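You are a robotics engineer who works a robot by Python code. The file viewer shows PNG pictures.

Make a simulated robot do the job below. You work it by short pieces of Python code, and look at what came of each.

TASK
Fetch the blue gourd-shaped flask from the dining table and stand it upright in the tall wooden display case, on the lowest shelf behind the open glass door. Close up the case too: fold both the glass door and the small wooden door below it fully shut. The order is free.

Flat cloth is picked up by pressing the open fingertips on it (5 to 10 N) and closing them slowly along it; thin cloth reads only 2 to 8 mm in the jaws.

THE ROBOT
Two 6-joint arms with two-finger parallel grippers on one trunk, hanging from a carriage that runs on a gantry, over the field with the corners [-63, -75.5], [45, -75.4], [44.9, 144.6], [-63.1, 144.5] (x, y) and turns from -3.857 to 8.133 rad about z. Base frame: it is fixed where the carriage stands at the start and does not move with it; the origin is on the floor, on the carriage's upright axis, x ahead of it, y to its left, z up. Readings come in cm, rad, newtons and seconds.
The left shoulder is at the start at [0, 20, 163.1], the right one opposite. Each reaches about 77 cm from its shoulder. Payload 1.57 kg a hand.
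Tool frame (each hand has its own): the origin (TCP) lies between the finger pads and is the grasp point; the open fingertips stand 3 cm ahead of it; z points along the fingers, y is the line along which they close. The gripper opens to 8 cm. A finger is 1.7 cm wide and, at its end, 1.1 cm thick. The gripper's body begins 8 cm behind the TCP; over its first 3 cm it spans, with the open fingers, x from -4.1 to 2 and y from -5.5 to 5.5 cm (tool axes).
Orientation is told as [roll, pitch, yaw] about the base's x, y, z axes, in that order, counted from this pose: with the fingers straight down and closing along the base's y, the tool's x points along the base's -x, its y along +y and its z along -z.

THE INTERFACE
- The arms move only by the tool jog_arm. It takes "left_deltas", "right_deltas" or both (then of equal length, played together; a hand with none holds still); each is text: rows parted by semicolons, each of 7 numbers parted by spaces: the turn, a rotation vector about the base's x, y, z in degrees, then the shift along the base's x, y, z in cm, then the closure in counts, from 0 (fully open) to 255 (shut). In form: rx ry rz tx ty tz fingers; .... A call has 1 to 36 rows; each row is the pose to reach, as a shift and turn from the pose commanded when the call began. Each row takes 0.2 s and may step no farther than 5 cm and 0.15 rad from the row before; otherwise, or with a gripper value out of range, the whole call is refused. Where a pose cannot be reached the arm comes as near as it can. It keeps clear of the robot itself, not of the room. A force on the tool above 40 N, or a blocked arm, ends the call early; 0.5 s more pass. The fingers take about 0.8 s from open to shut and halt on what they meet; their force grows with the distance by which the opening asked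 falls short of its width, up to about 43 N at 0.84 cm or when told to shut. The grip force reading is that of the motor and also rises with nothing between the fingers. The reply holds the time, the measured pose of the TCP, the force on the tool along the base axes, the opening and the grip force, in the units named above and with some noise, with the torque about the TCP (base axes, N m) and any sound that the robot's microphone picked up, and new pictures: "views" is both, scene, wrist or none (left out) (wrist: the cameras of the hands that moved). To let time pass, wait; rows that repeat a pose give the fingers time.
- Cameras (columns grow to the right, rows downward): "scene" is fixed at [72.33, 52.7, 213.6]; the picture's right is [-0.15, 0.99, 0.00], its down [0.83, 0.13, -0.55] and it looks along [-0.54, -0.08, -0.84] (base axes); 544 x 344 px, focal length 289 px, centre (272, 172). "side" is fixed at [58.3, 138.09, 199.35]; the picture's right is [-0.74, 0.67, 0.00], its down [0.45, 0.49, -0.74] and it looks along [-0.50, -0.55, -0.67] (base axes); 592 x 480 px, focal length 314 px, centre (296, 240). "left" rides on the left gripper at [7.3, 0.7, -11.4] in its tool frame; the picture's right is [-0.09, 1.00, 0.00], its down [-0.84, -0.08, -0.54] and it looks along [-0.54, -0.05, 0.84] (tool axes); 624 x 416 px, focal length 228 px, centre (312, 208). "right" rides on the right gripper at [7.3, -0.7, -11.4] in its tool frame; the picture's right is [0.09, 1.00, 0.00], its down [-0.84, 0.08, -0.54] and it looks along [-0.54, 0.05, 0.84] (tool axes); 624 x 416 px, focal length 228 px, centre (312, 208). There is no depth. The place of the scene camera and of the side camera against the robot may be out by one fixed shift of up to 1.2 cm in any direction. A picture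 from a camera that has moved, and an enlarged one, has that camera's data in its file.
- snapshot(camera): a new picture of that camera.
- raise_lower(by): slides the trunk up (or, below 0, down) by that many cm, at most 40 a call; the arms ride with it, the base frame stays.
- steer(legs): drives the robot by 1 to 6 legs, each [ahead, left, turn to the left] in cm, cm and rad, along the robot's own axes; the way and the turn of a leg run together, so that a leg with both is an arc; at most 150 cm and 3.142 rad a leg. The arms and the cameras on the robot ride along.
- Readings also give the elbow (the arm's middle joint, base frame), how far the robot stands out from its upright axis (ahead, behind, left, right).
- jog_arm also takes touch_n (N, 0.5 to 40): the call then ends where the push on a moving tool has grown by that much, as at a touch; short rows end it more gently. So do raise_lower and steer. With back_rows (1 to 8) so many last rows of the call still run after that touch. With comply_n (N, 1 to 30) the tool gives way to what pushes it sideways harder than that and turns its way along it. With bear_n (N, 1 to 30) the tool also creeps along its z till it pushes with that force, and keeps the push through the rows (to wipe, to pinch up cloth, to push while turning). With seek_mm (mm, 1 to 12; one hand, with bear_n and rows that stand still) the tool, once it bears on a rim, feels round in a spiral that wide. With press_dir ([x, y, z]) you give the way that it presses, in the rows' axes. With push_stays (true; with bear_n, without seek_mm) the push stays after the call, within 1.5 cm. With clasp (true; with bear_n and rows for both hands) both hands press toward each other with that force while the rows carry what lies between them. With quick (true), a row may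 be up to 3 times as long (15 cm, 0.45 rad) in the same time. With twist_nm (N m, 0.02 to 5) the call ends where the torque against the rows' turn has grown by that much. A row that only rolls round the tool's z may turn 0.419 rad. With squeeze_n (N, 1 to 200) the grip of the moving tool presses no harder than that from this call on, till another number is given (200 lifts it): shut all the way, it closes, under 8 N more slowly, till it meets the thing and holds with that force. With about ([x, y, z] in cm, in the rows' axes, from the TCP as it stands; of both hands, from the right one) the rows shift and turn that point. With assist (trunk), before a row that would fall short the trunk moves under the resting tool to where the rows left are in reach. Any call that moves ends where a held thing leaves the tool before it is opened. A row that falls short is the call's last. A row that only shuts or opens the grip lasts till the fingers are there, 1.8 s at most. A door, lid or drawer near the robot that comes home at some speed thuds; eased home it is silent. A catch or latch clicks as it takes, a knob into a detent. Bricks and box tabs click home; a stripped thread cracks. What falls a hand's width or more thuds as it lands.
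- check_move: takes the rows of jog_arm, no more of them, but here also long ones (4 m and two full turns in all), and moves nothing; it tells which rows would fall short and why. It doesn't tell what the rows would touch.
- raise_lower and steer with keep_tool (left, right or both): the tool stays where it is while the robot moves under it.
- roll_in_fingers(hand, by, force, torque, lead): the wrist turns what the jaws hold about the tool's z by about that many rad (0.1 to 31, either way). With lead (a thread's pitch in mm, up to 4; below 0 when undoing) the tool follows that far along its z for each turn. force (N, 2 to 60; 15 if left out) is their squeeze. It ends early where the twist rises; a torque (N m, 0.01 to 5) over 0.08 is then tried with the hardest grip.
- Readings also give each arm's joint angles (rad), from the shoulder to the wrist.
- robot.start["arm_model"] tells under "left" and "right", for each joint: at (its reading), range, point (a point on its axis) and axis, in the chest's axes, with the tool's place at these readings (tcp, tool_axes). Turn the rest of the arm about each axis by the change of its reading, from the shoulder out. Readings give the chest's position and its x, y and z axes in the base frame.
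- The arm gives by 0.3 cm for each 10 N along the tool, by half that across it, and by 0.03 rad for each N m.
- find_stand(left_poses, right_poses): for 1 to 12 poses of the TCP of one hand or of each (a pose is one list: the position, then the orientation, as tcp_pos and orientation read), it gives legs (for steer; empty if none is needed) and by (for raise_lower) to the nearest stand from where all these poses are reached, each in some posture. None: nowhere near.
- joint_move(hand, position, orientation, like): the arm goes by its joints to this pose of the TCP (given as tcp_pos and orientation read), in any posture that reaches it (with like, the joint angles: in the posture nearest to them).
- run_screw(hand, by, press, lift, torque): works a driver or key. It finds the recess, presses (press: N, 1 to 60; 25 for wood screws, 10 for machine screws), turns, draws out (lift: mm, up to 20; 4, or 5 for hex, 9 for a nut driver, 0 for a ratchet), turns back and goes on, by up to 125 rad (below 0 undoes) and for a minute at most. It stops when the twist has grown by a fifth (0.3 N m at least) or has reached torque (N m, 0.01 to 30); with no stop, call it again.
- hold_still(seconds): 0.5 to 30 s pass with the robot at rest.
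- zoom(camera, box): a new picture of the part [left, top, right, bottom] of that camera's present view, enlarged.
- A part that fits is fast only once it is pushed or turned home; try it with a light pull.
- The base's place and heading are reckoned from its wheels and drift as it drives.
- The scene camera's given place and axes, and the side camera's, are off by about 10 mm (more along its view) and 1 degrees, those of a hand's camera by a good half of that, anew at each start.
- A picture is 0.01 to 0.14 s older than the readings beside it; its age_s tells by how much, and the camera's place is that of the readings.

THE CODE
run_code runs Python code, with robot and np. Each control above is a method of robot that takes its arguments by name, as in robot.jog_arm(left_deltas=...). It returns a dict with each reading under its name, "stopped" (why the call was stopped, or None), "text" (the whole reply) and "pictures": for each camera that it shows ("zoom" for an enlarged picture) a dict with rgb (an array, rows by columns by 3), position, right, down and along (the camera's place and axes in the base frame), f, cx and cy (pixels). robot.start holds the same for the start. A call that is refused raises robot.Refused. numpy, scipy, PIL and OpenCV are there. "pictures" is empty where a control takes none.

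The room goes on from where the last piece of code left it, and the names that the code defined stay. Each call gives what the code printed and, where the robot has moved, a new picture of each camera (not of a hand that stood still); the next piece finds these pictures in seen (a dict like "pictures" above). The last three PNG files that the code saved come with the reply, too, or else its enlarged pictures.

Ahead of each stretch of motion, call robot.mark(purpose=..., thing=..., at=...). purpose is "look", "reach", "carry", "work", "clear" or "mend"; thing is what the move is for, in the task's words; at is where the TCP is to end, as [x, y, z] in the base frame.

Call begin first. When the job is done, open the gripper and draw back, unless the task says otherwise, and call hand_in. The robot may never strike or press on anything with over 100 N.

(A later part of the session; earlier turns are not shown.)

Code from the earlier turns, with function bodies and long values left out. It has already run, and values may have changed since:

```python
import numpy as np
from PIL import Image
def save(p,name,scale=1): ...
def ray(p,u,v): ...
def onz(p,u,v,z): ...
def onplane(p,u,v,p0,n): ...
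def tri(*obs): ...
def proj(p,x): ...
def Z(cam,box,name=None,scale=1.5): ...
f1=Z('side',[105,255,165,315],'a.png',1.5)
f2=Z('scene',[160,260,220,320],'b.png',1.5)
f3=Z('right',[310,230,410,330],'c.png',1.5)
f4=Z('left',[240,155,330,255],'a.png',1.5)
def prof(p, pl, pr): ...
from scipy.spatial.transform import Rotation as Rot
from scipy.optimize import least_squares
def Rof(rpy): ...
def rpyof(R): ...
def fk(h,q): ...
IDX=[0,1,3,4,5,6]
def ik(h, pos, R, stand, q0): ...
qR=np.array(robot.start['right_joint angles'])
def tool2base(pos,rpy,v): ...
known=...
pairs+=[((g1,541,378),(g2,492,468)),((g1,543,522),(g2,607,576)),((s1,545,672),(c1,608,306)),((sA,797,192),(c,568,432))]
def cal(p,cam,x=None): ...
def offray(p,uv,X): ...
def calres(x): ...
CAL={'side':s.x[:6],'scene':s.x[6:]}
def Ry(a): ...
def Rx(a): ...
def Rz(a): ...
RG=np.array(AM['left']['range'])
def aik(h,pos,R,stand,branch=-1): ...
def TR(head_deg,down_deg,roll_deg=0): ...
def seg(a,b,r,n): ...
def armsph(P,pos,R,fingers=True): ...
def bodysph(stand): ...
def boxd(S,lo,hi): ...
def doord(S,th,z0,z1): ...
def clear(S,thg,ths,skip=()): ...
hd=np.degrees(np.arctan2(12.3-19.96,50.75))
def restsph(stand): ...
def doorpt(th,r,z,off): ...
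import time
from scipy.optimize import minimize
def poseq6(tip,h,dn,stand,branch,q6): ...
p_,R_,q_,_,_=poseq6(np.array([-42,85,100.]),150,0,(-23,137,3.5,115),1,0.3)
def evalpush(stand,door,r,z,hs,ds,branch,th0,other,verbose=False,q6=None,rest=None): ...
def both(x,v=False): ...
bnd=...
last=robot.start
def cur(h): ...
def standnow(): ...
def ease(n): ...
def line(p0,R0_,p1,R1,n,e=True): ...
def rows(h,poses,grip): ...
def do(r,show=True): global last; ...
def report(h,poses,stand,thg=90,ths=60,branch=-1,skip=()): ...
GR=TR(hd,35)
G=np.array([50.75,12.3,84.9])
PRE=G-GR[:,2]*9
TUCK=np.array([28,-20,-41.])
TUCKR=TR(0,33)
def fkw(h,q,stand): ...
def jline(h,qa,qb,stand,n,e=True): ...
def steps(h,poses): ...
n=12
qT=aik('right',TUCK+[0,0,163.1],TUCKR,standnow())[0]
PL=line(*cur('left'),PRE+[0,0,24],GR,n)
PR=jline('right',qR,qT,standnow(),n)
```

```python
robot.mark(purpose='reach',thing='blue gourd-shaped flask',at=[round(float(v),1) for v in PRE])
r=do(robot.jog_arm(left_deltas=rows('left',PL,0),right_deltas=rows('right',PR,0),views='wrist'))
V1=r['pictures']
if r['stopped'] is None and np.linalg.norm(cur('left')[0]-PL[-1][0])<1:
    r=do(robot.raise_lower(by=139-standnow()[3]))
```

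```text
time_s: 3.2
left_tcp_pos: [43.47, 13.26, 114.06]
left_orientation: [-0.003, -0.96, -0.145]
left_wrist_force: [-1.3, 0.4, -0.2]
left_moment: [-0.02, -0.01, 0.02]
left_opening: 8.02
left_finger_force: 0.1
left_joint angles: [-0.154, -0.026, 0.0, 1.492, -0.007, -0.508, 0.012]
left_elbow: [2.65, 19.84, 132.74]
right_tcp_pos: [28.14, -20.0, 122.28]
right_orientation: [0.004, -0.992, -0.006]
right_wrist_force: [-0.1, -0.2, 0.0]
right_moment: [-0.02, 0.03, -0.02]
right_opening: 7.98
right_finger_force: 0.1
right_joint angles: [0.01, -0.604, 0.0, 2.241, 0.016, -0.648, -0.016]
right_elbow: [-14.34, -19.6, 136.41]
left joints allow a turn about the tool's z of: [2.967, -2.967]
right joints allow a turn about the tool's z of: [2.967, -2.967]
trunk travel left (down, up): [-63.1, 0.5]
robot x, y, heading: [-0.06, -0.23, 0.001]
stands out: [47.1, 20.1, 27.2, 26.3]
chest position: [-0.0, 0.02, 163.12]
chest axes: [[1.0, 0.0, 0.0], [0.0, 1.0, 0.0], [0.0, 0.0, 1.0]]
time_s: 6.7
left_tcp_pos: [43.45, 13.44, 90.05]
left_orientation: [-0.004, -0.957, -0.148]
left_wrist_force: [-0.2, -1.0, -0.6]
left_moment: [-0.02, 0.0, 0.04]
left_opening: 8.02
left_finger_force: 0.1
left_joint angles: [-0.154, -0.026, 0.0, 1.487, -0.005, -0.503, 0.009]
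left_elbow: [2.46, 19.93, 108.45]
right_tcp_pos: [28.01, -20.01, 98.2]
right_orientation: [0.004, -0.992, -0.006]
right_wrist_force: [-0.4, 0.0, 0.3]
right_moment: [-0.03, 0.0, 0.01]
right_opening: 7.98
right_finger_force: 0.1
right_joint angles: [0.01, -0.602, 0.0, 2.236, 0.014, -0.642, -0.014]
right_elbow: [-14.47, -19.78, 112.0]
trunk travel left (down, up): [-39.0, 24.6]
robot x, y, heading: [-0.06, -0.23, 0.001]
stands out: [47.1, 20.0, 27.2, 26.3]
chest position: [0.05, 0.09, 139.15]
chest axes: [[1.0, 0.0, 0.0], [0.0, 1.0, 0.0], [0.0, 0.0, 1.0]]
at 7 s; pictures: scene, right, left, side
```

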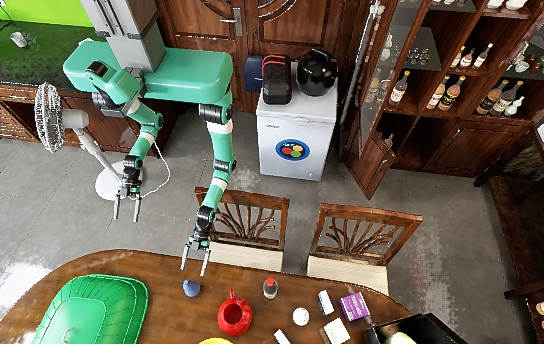

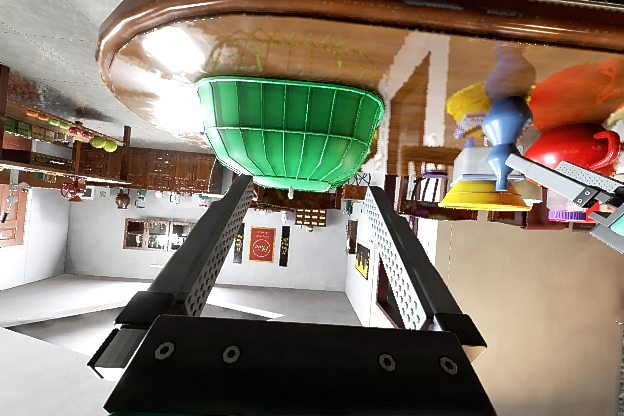

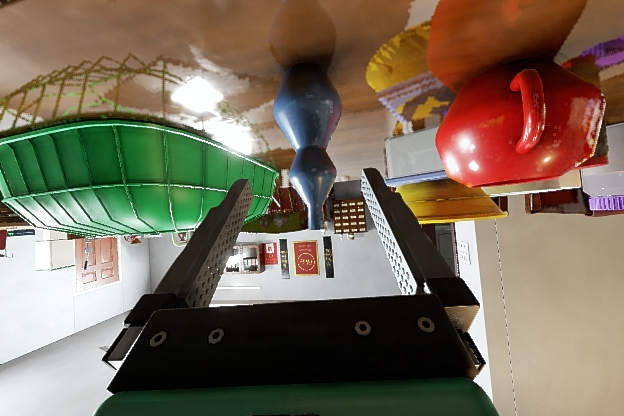

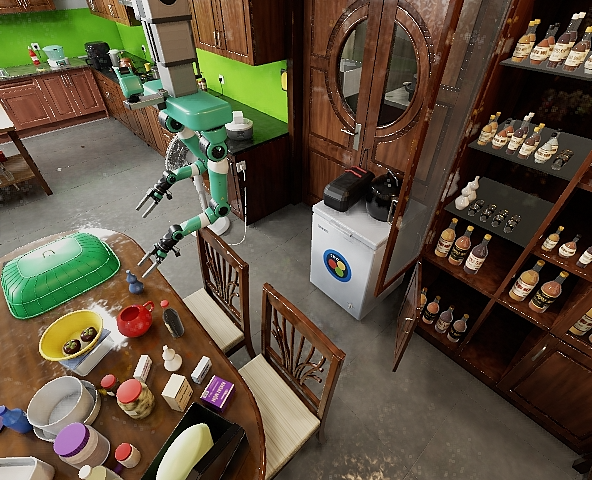

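```python
l1=Z('left',[215,50,405,240],'a.png',2)
r2=Z('right',[450,80,570,200],'b.png',1.5)
hd1=Z('scene',[40,0,250,135],'c.png',2)
for X in ((50.75,12.3,92.05),(50.75,12.3,84.6),(50.75,12.3,80.9),(50.75,12.3,76.8)): print(proj(l1,X),proj(r2,X))
p,R=cur('left')
for s_ in (1,-1):
    for x_ in (.85,-.85): print('tip',proj(l1,p+R@np.array([x_,4.01*s_,3])))
```

```text
[667.12 793.31] [428.31 557.07]
[640.62 442.17] [443.7  324.63]
[627.74 271.51] [451.32 209.53]
[613.68  85.2 ] [459.74  82.27]
tip [899.77 510.87]
tip [894.2 607.7]
tip [389.74 554.86]
tip [412.38 647.06]
at 7 s; pictures: a.png, b.png, c.png
```

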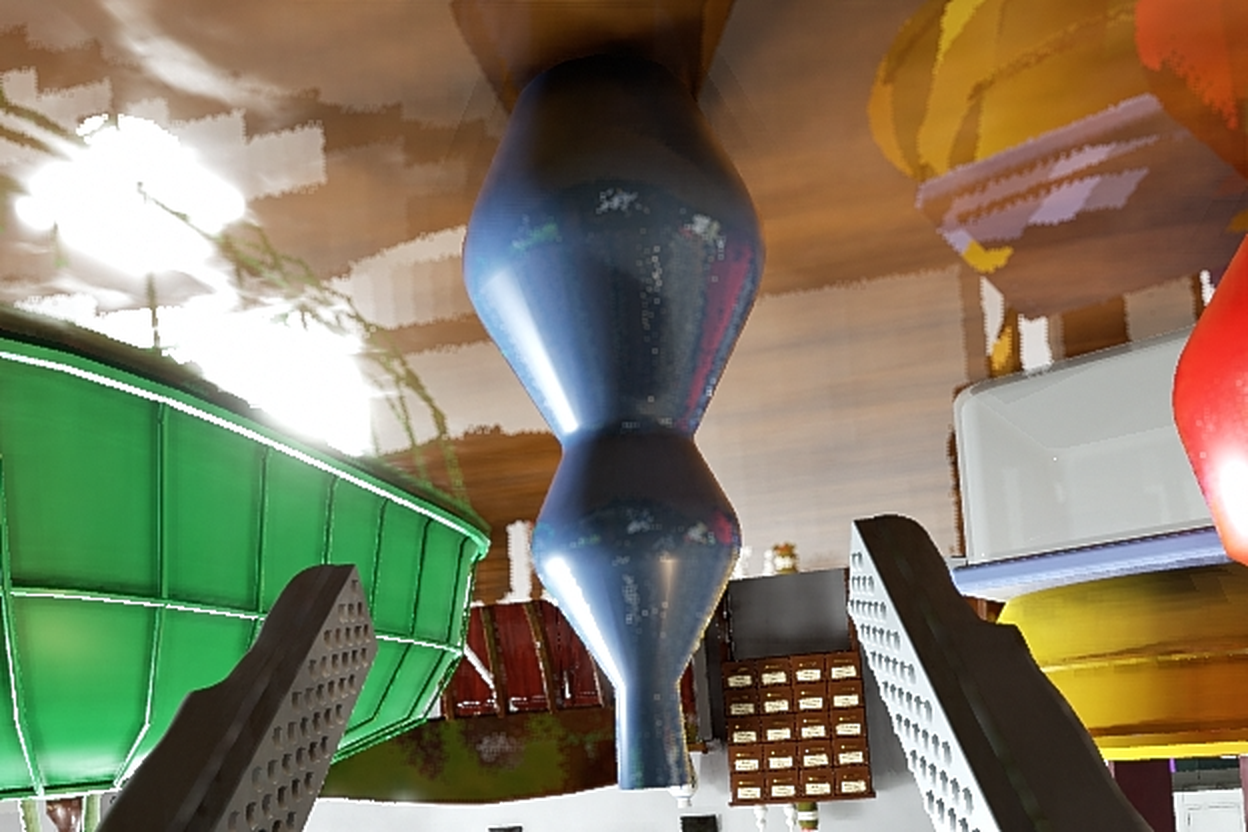

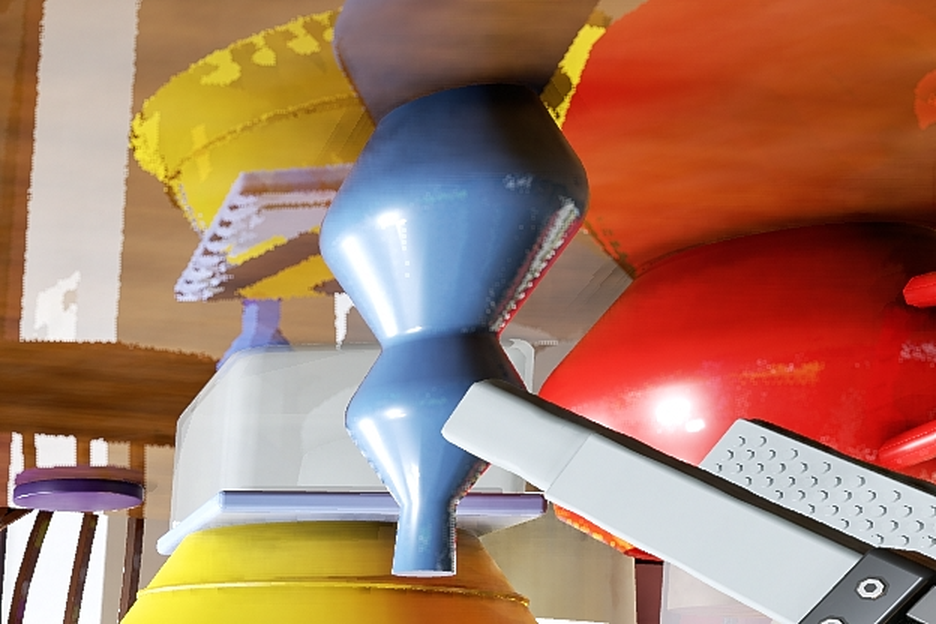

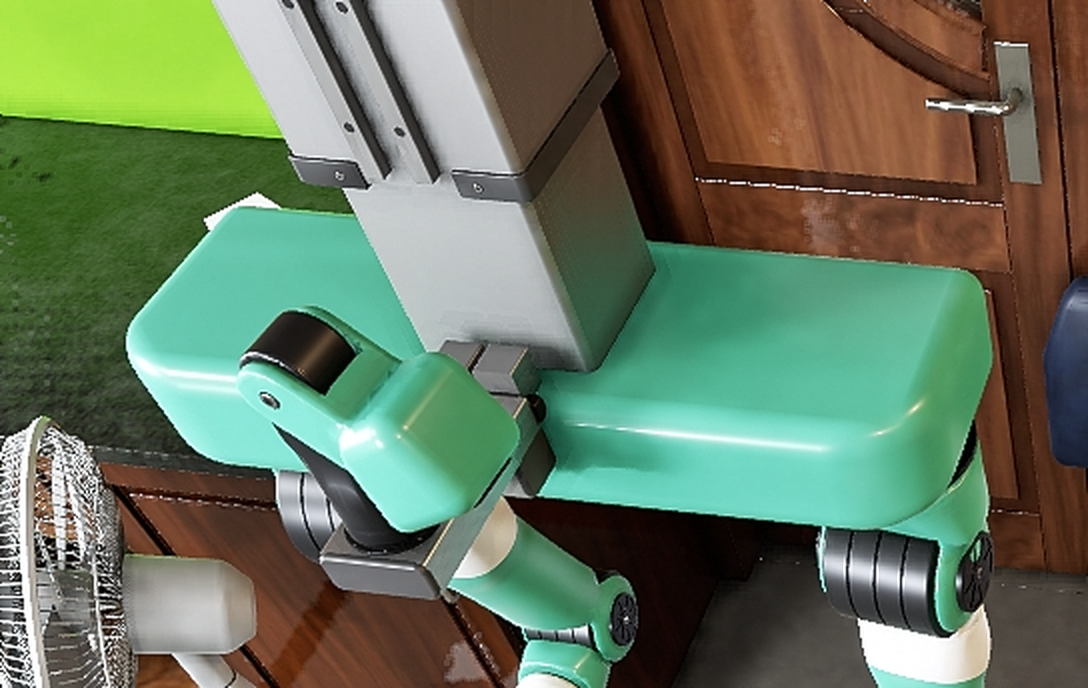

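```python
r3=Z('right',[215,125,405,250],'a.png',2)
Image.fromarray(V1['left']['rgb']).resize((1248,832),Image.LANCZOS).save('b.png')
s2=Z('side',[115,235,185,300],'c.png',1.5)
POSE1={h:cur(h) for h in('left','right')}
```

```text
at 7 s; pictures: a.png, b.png, c.png
```

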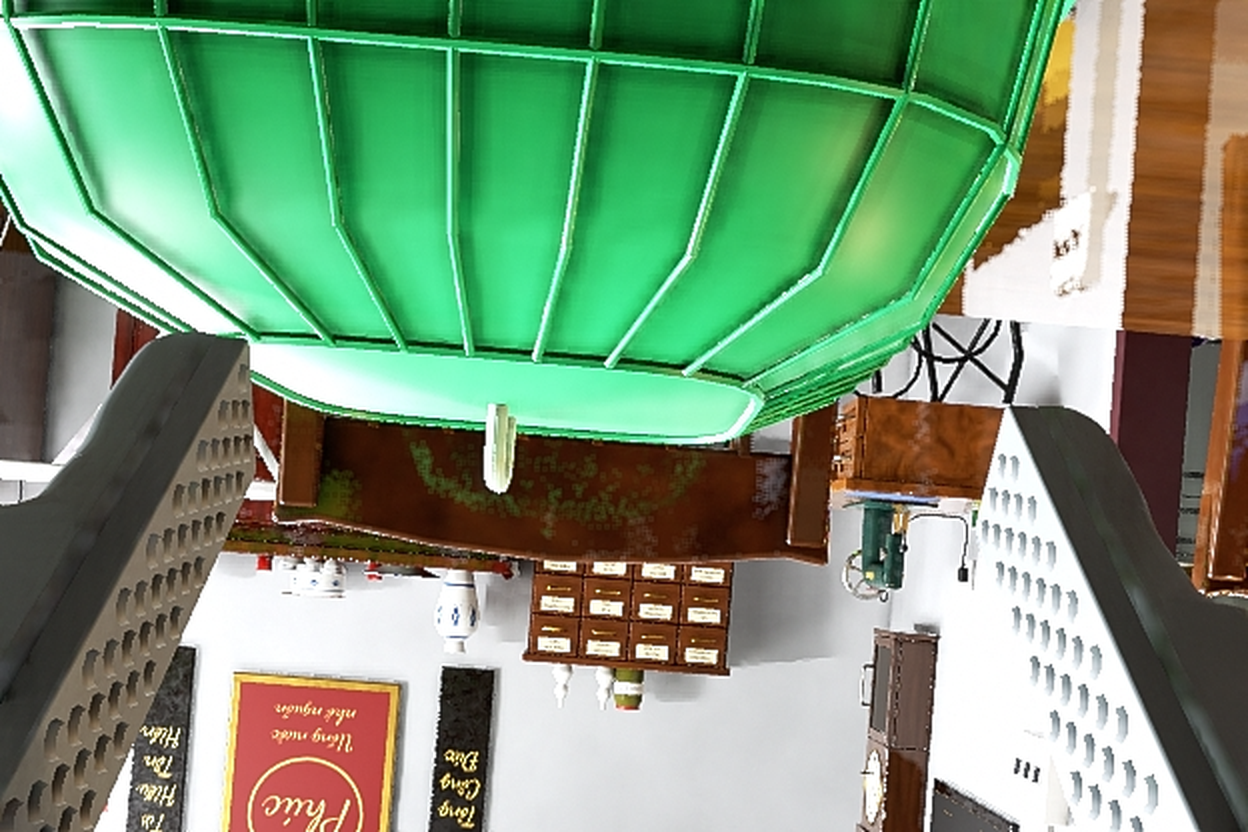

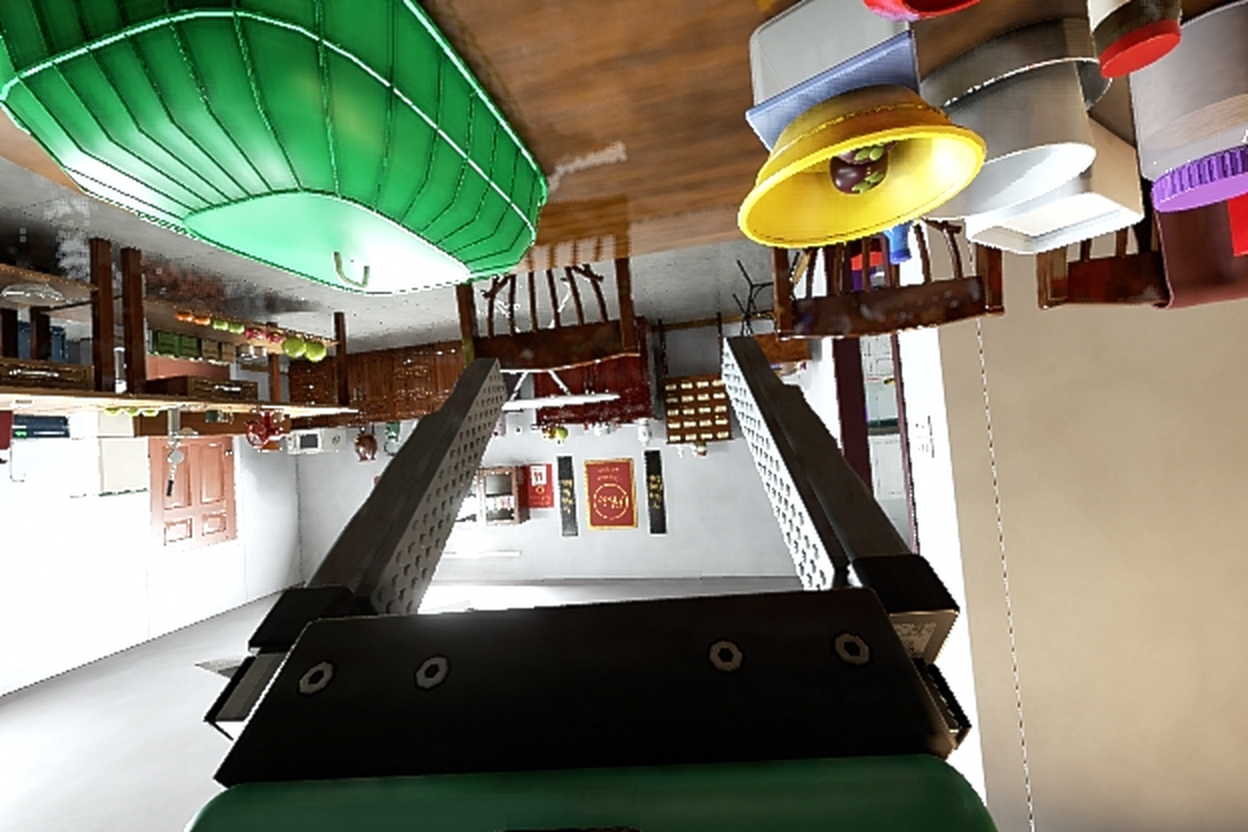

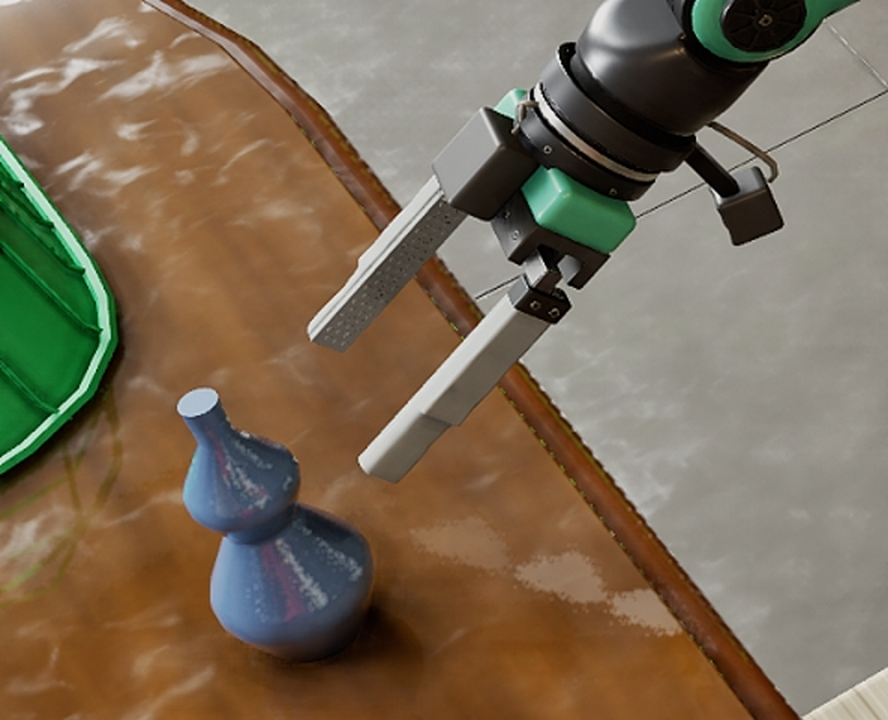

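```python
CAMS=['side','scene','left','right']
CAL.update(left=np.zeros(6),right=np.zeros(6))
def cal(p,cam,x=None):
    x=CAL[cam] if x is None else x; q=dict(p)
    if cam in('left','right'):
        M=np.array([p['right'],p['down'],p['along']]).T
        R=Rot.from_rotvec(M@np.radians(x[:3])).as_matrix(); t=M@x[3:]
    else: R=Rot.from_rotvec(np.radians(x[:3])).as_matrix(); t=x[3:]
    for k in('right','down','along'): q[k]=R@p[k]
    q['position']=p['position']+t; return q
def T(h,v,P=POSE1): return P[h][0]+P[h][1]@np.array(v,float)
known=[k for k in known if k[1] is not f1 and k[1] is not f2]
known+=[('left',l1,(851.5,563),T('left',(0,4.01,3)),.05),('left',l1,(366,605),T('left',(0,-4.01,3)),.05),
 ('right',r3,(248,400),T('right',(0,-3.99,3)),.05),('right',r3,(992,465),T('right',(0,3.99,3)),.05),
 ('side',s2,(328,346),T('left',(0,-4.01,3)),.12),('side',s2,(376,470),T('left',(0,4.7,3)),.15),
 ('right',r2,(458,408),T('left',(0,-4.7,3)),.15)]
v1=dict(V1['left']); v1.update(f=v1['f']*2,cx=v1['cx']*2,cy=v1['cy']*2)
multi=[([('side',f1,(357,196)),('scene',f2,(371,192)),('right',f3,(482,563)),('left',f4,(442,551)),('left',l1,(655,786)),('right',r2,(423,572)),('side',s2,(198,403))],.15),
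 ([('left',l1,(629,440)),('right',r2,(440,340)),('left',f4,(445,328)),('right',f3,(436,311))],.15),
 ([('left',l1,(614,258)),('right',r2,(455,215)),('right',f3,(416,203)),('left',f4,(447,228)),('side',f1,(459,387)),('scene',f2,(427,246))],.25),
 ([('left',l1,(729,803)),('right',r3,(523,660)),('left',v1,(667,444))],1.5)]
multi+=[([('side',A[0],A[1:]),('scene',B[0],B[1:])],.25) for A,B in pairs]
def solve():
    def res(x):
        X={c_:x[6*i:6*i+6] for i,c_ in enumerate(CAMS)}
        r=[x/np.r_[[.7]*3,[.9]*3,[.7]*3,[.9]*3,[.45]*3,[.4]*3,[.45]*3,[.4]*3]]
        for cam,p,uv,P,s in known: r.append(offray(cal(p,cam,X[cam]),uv,P)/s)
        Ts=[]
        for obs,s in multi:
            O=[(cal(p,cam,X[cam]),*uv) for cam,p,uv in obs]; P=tri(*O)[0]; Ts.append(P)
            for o in O: r.append(offray(o[0],o[1:],P)/s)
        r+= [(Ts[0]-Ts[1])[:2]/.15,(Ts[0]-Ts[2])[:2]/.2,(Ts[5]-Ts[6])[:2]/.4]
        res.T=Ts
        return np.concatenate(r)
    s=least_squares(res,np.concatenate([CAL[c_] for c_ in CAMS]),loss='soft_l1',f_scale=1.5)
    for i,c_ in enumerate(CAMS): CAL[c_]=s.x[6*i:6*i+6]
    print(CAL,'max res',np.abs(res(s.x)).max()); return res.T
Ts=solve(); print(np.array(Ts))
L1c=cal(l1,'left'); ax=Ts[1][:2]
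for n_,a_,b_ in (('base',(513,105),(697,92)),('bulb',(463,262),(765,255)),('waist',(563,445),(694,435)),('b2',(532,550),(741,540)),('top',(620,787),(691,785))): print(n_,prof(L1c,a_,b_))
print('base front',onplane(L1c,605,52,(ax[0]-1.9,0,0),(1,0,0)))
```

```text
{'side': array([-0.11, -0.31,  0.49, -0.18,  0.14,  0.46]), 'scene': array([-0.3 ,  0.31, -0.09, -0.04, -0.92,  0.02]), 'left': array([-0.15,  0.17,  0.1 ,  0.61, -0.05, -0.3 ]), 'right': array([ 0.22,  0.22, -0.22,  0.07, -0.19, -0.11])} max res 1.5147116526474005
[[ 50.95  12.77  91.96]
 [ 50.93  12.78  84.45]
 [ 50.91  12.79  80.47]
 [464.34 -30.18 127.03]
 [-40.35  89.94  67.77]
 [-45.7  111.62  67.99]
 [-46.2  111.49   8.55]
 [-93.74 113.98  93.73]
 [-94.88 104.55  92.98]
 [-93.94  96.22  93.57]
 [-93.53 138.46  93.75]
 [-93.64 147.97  93.65]
 [-59.28  63.38  15.71]
 [ 46.81  46.75  98.05]
 [ 54.73  60.56  92.12]
 [ 13.47  43.6   79.93]
 [-92.1  120.24 102.66]]
base ('w 4.00 z 77.05', array([50.74, 12.79]))
bulb ('w 6.41 z 80.73', array([50.43, 12.77]))
waist ('w 2.83 z 84.52', array([50.82, 12.72]))
b2 ('w 4.45 z 86.83', array([50.68, 12.74]))
top ('w 1.51 z 91.97', array([50.89, 12.71]))
base front [49.03 13.17 77.24]
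at 7 s; pictures: none, as the robot has not moved
```

```python
G=np.array([50.92,12.76,84.75])
robot.mark(purpose='reach',thing='blue gourd-shaped flask',at=G.tolist())
P=line(*cur('left'),G,GR,7)+[(G,GR)]*2
g=list(np.linspace(5,45,7))+[45,255]
r=do(robot.jog_arm(left_deltas=rows('left',P,g),squeeze_n=15))
s3=Z('side',[115,245,175,305],'a.png',1.5)
r4=Z('right',[450,80,570,200],'b.png',1.5)
```

```text
time_s: 10.9
left_tcp_pos: [50.87, 12.73, 84.65]
left_orientation: [-0.001, -0.966, -0.149]
left_wrist_force: [-0.1, -0.6, 0.0]
left_mean force: [0.05, -0.04, 0.15]
left_moment: [0.05, 0.02, 0.0]
left_opening: 4.1
left_finger_force: 12.3
left_joint angles: [-0.136, 0.377, 0.0, 0.667, 0.134, -0.079, -0.141]
left_elbow: [13.84, 17.76, 112.19]
right_tcp_pos: [28.02, -20.01, 98.15]
right_orientation: [0.003, -0.992, -0.006]
right_wrist_force: [0.6, -0.6, 0.0]
right_mean force: [-0.09, 0.13, -0.08]
right_moment: [0.0, -0.01, 0.01]
right_opening: 7.98
right_finger_force: 0.0
right_joint angles: [0.01, -0.602, 0.0, 2.234, 0.014, -0.641, -0.014]
right_elbow: [-14.47, -19.78, 112.0]
left joints allow a turn about the tool's z of: [2.967, -3.142]
trunk travel left (down, up): [-39.0, 24.6]
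robot x, y, heading: [-0.06, -0.23, 0.001]
stands out: [54.2, 20.0, 27.1, 26.3]
chest position: [0.05, 0.09, 139.16]
chest axes: [[1.0, 0.0, 0.0], [0.0, 1.0, 0.0], [0.0, 0.0, 1.0]]
at 11 s; pictures: scene, left, side, a.png, b.png
```

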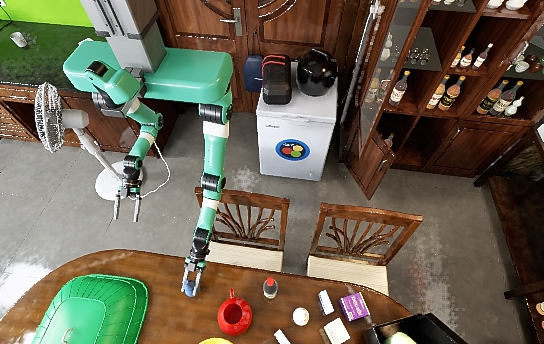

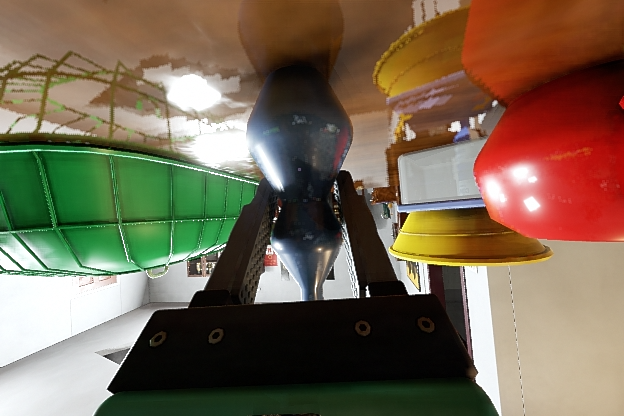

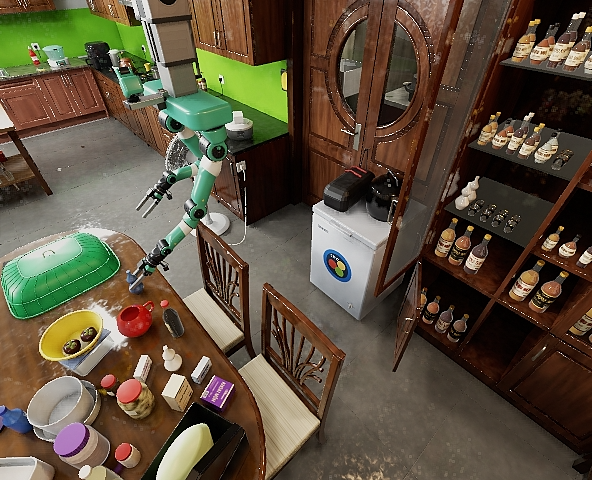

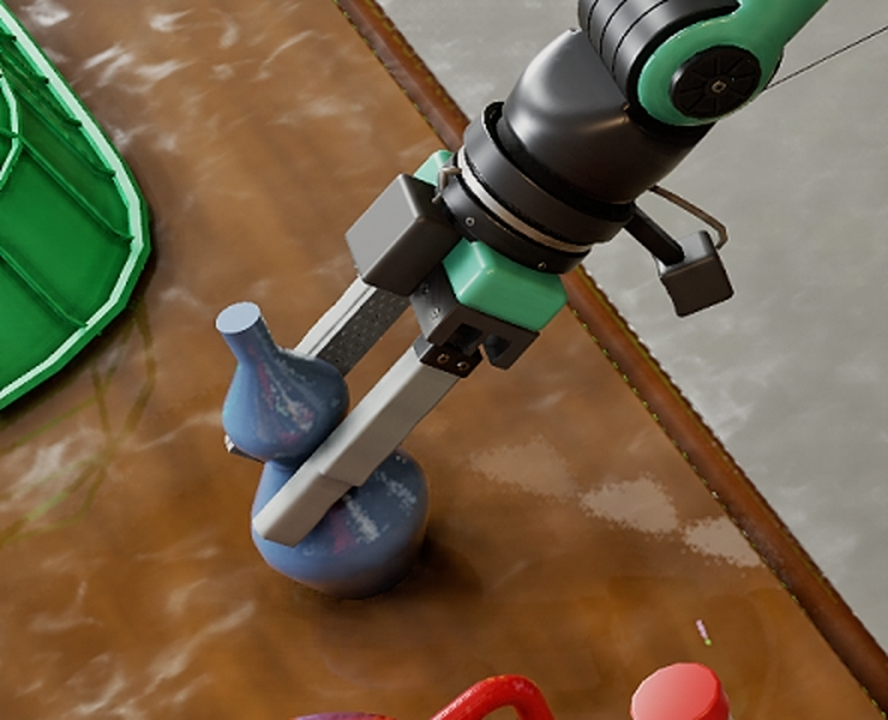

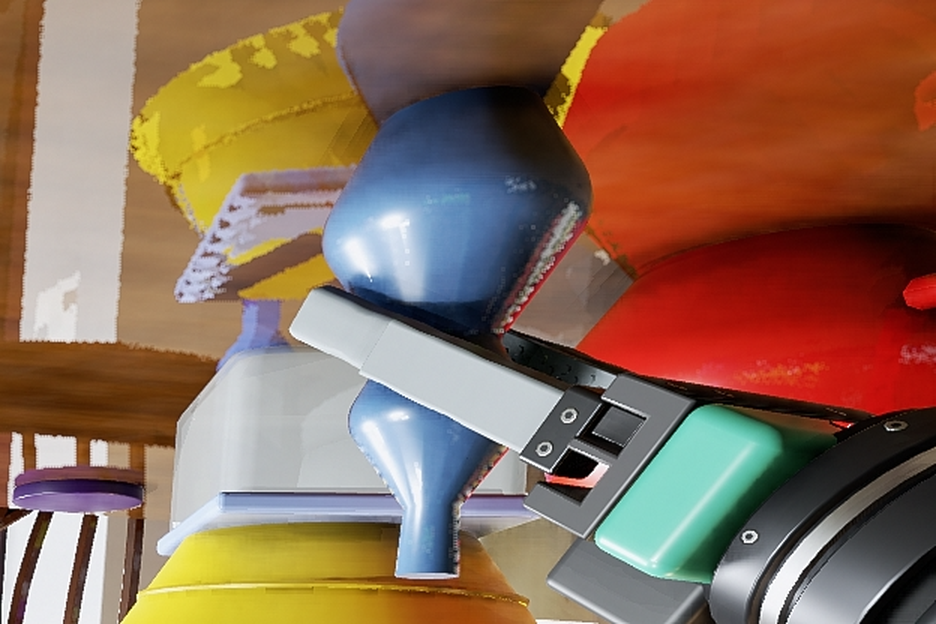

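```python
GRASP=cur('left'); HOLD=robot.snapshot(camera='left')['pictures']['left']
def bez(ps,n,e=True):
    s=ease(n) if e else np.arange(1,n+1)/n; out=[]
    for t in s:
        Q=np.array(ps,float)
        while len(Q)>1: Q=Q[:-1]*(1-t)+Q[1:]*t
        out.append(Q[0])
    return out,s
def bezpose(ps,Ra,Rb,n,e=True):
    Q,s=bez(ps,n,e); rv=Rot.from_matrix(Rb@Ra.T).as_rotvec()
    return [(q,Rot.from_rotvec(rv*t).as_matrix()@Ra) for q,t in zip(Q,s)]
CARRY=np.array([36,16.5,139.15-41]); CR=TR(-5.5,35)
p0,Rc=cur('left')
P=bezpose([p0,p0+[0,0,10],CARRY],Rc,CR,10)
report('left',P,standnow(),skip=('table',))
robot.mark(purpose='carry',thing='blue gourd-shaped flask',at=[36,16.5,98.2])
r=do(robot.jog_arm(left_deltas=rows('left',P,255)))
def leg(a,b_):
    th=b_[2]-a[2]; d=Rz(-a[2]-th/2)@np.array([b_[0]-a[0],b_[1]-a[1],0]); k=1 if abs(th)<1e-6 else (th/2)/np.sin(th/2)
    return [float(d[0]*k),float(d[1]*k),float(th)]
def along(a,l,t):
    th=l[2]*t; k=1 if abs(th)<1e-6 else np.sin(th/2)/(th/2); d=Rz(a[2]+th/2)@np.array([l[0],l[1],0])*t*k
    return (a[0]+d[0],a[1]+d[1],a[2]+th)
def robotsph(stand,relL,RL):
    c=np.array([stand[0],stand[1],stand[3]]); B=Rz(stand[2]); pos=B@relL+c; R=B@RL
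    q,P_,_,_=aik('left',pos,R,stand); RS,BS=restsph(stand)
    return np.vstack([armsph(P_,pos,R),RS,BS,[[*(pos-[0,0,4.3]),3.5]]])
way=[(0,0,0),(0,72,np.radians(100)),(-36,135,np.pi)]
for a_,b_ in zip(way,way[1:]):
    l=leg(a_,b_); print('leg',l)
    for t in np.linspace(0,1,11):
        s_=along(a_,l,t); S=robotsph((*s_,153),CARRY-[0,0,139.15],CR); print(np.array(s_),clear(S,90,60),'glass %.1f'%doord(S,np.pi/2,68,205))
```

```text
[50.81 12.75 85.9 ] [-0.14  0.32  0.    0.82  0.03 -0.18 -0.03] over 0.0 m 0.78 ('chair1', np.float64(7.4))
[50.53 12.82 87.54] [-0.14  0.27  0.    0.99 -0.   -0.29  0.  ] over 0.0 m 0.67 ('chair1', np.float64(6.9))
[49.88 12.98 89.38] [-0.14  0.21  0.    1.16 -0.02 -0.4   0.02] over 0.0 m 0.56 ('chair1', np.float64(6.5))
[48.77 13.26 91.25] [-0.14  0.14  0.    1.33 -0.02 -0.51  0.03] over 0.0 m 0.45 ('chair1', np.float64(6.3))
[47.15 13.67 93.03] [-0.14  0.07  0.    1.5  -0.03 -0.61  0.03] over 0.0 m 0.35 ('chair1', np.float64(6.4))
[45.08 14.2  94.6 ] [-0.14 -0.    0.    1.66 -0.03 -0.69  0.03] over 0.0 m 0.27 ('chair1', np.float64(6.7))
[42.68 14.81 95.91] [-0.13 -0.08  0.    1.8  -0.03 -0.75  0.03] over 0.0 m 0.21 ('chair1', np.float64(7.0))
[40.18 15.44 96.94] [-0.12 -0.17  0.    1.93 -0.02 -0.8   0.03] over 0.0 m 0.16 ('chair1', np.float64(7.4))
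[37.84 16.03 97.68] [-0.11 -0.24  0.    2.02 -0.01 -0.82  0.02] over 0.0 m 0.14 ('chair1', np.float64(8.1))
[36.   16.5  98.15] [-0.1  -0.31  0.    2.09 -0.01 -0.83  0.01] over 0.0 m 0.13 ('chair1', np.float64(6.6))
time_s: 13.5
left_tcp_pos: [36.16, 16.42, 98.36]
left_orientation: [0.004, -0.959, -0.102]
left_wrist_force: [-0.1, 0.2, -0.5]
left_moment: [-0.01, 0.03, -0.02]
left_opening: 4.08
left_finger_force: 13.0
left_joint angles: [-0.098, -0.304, 0.0, 2.094, 0.0, -0.833, -0.003]
left_elbow: [-5.67, 20.41, 109.33]
right_tcp_pos: [28.02, -20.02, 98.15]
right_orientation: [0.004, -0.992, -0.006]
right_wrist_force: [-0.8, 0.3, 0.3]
right_moment: [0.02, 0.02, -0.02]
right_opening: 7.98
right_finger_force: 0.1
right_joint angles: [0.01, -0.602, 0.0, 2.234, 0.016, -0.641, -0.016]
right_elbow: [-14.47, -19.78, 112.0]
left joints allow a turn about the tool's z of: [2.967, -2.967]
trunk travel left (down, up): [-39.0, 24.6]
robot x, y, heading: [-0.06, -0.23, 0.001]
stands out: [39.3, 20.0, 26.9, 26.3]
chest position: [0.05, 0.08, 139.16]
chest axes: [[1.0, 0.0, 0.0], [0.0, 1.0, -0.0001], [0.0, 0.0001, 1.0]]
leg [62.83185307179586, 52.72218473872897, 1.7453292519943295]
[0. 0. 0.] ('chair1', np.float64(15.3)) glass 69.2
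[5.79 5.79 0.17] ('chair1', np.float64(16.6)) glass 66.1
[10.49 12.5   0.35] ('chair1', np.float64(17.0)) glass 62.5
[13.95 19.93  0.52] ('chair1', np.float64(16.4)) glass 58.5
[16.07 27.84  0.7 ] ('chair1', np.float64(15.6)) glass 54.0
[16.79 36.    0.87] ('chair2', np.float64(12.9)) glass 48.7
[16.07 44.16  1.05] ('chair2', np.float64(8.3)) glass 42.6
[13.95 52.07  1.22] ('chair2', np.float64(6.2)) glass 36.3
[10.49 59.5   1.4 ] ('chair2', np.float64(8.2)) glass 29.8
[ 5.79 66.21  1.57] ('chair2', np.float64(16.7)) glass 22.2
[-0.   72.    1.75] ('chair2', np.float64(11.5)) glass 12.7
leg [73.93433180132283, -27.283319410646627, 1.3962634015954636]
[ 0.   72.    1.75] ('chair2', np.float64(11.5)) glass 12.7
[ 0.86 79.83  1.88] ('chair2', np.float64(12.0)) glass 12.9
[ 0.62 87.7   2.02] ('chair2', np.float64(11.8)) glass 12.6
[-0.71 95.46  2.16] ('glass', np.float64(12.4)) glass 12.4
[ -3.11 102.96   2.3 ] ('glass', np.float64(11.4)) glass 11.4
[ -6.53 110.05   2.44] ('glass', np.float64(10.7)) glass 10.7
[-10.91 116.6    2.58] ('glass', np.float64(10.7)) glass 10.7
[-16.15 122.47   2.72] ('glass', np.float64(11.4)) glass 11.4
[-22.16 127.56   2.86] ('glass', np.float64(12.8)) glass 12.8
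[-28.82 131.77   3.  ] ('glass', np.float64(14.6)) glass 14.6
[-36.   135.     3.14] ('caseR', np.float64(12.5)) glass 16.7
at 13 s; pictures: scene, left, side
```

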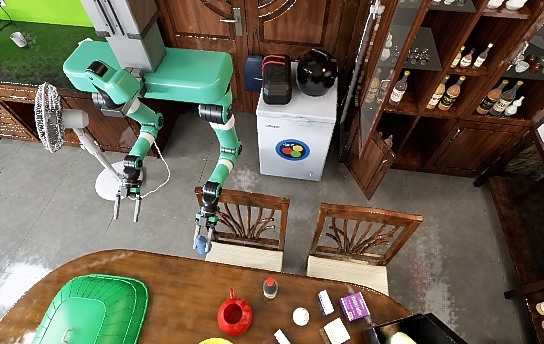

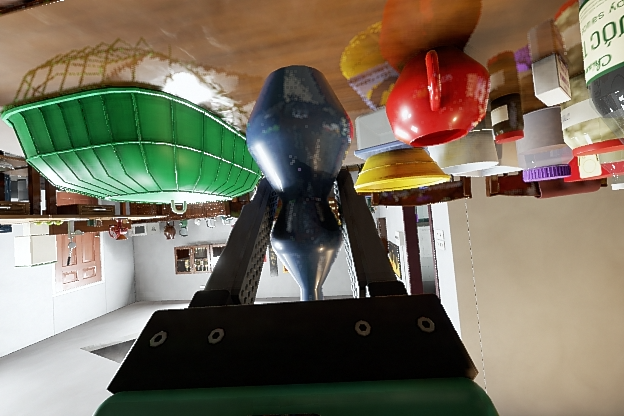

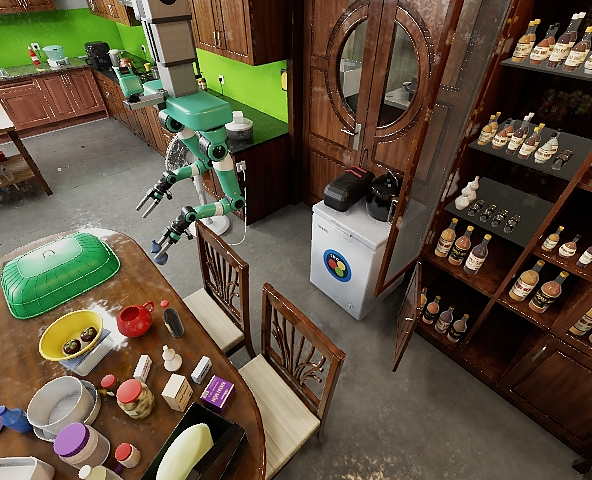

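```python
robot.mark(purpose='carry',thing='blue gourd-shaped flask',at=[-72,118.5,113])
r=do(robot.raise_lower(by=15),False); print(r['stopped'],r['chest position'])
legs=[leg(a_,b_) for a_,b_ in zip(way,way[1:])]
r=do(robot.steer(legs=legs))
```

```text
None [0.05, -0.03, 154.05]
time_s: 24.3
left_tcp_pos: [-73.6, 116.95, 113.08]
left_orientation: [0.002, -0.957, 3.068]
left_wrist_force: [-0.4, -0.1, -2.1]
left_moment: [-0.05, 0.0, 0.05]
left_opening: 4.04
left_finger_force: 11.6
left_joint angles: [-0.103, -0.302, 0.0, 2.1, -0.012, -0.84, 0.012]
left_elbow: [-31.79, 113.73, 123.97]
right_tcp_pos: [-66.32, 153.65, 113.07]
right_orientation: [0.004, -0.991, -3.13]
right_wrist_force: [0.3, -0.1, -0.5]
right_moment: [-0.03, 0.0, 0.01]
right_opening: 7.98
right_finger_force: 0.0
right_joint angles: [0.012, -0.604, 0.0, 2.243, 0.016, -0.648, -0.016]
right_elbow: [-23.54, 154.2, 127.2]
trunk travel left (down, up): [-54.0, 9.6]
robot x, y, heading: [-37.77, 134.24, -3.124]
stands out: [39.2, 20.1, 26.9, 26.3]
chest position: [-37.97, 134.14, 153.99]
chest axes: [[-0.9998, -0.0183, -0.0002], [0.0183, -0.9998, 0.0001], [-0.0002, 0.0001, 1.0]]
cut short: leg 1, 2
at 24 s; pictures: scene, right, left, side
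```

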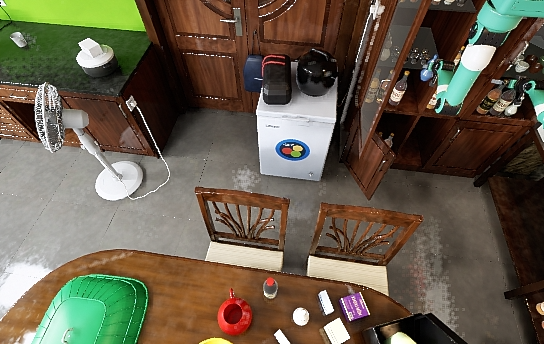

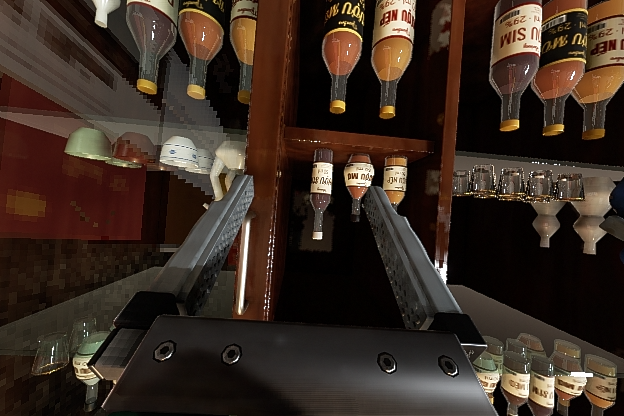

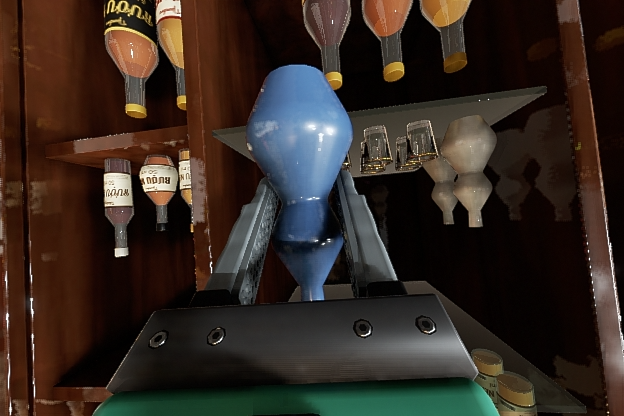

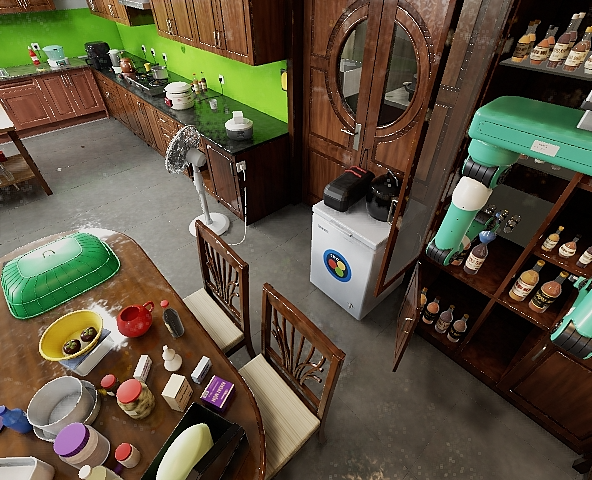

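```python
print(r['stopped'])
def big(p,name,s=2):
    q=dict(p); im=Image.fromarray(p['rgb']).resize((p['rgb'].shape[1]*s,p['rgb'].shape[0]*s),Image.LANCZOS)
    q.update(rgb=np.array(im),f=p['f']*s,cx=p['cx']*s,cy=p['cy']*s)
    if name: Image.fromarray((255*(q['rgb']/255.)**.7).astype(np.uint8)).save(name)
    return q
LA=big(seen['left'],'a.png'); RA=big(seen['right'],'b.png')
sc2=Z('scene',[380,20,500,140],'c.png',2)
for X in (Ts[7],Ts[8],Ts[9],Ts[10],Ts[11]): print(X,proj(cal(LA,'left'),X),proj(cal(RA,'right'),X))
print(proj(cal(sc2,'scene'),cur('left')[0]+[0,0,7.3]))
```

```text
None
[-93.74 113.98  93.73] [668.1  161.74] [1026.22  252.86]
[-94.88 104.55  92.98] [793.61 142.  ] [1103.47  259.16]
[-93.94  96.22  93.57] [919.46 123.41] [1190.5   270.05]
[-93.53 138.46  93.75] [365.6  205.83] [781.31 225.34]
[-93.64 147.97  93.65] [261.98 221.02] [679.83 213.76]
[524.8  202.22]
at 24 s; pictures: a.png, b.png, c.png
```

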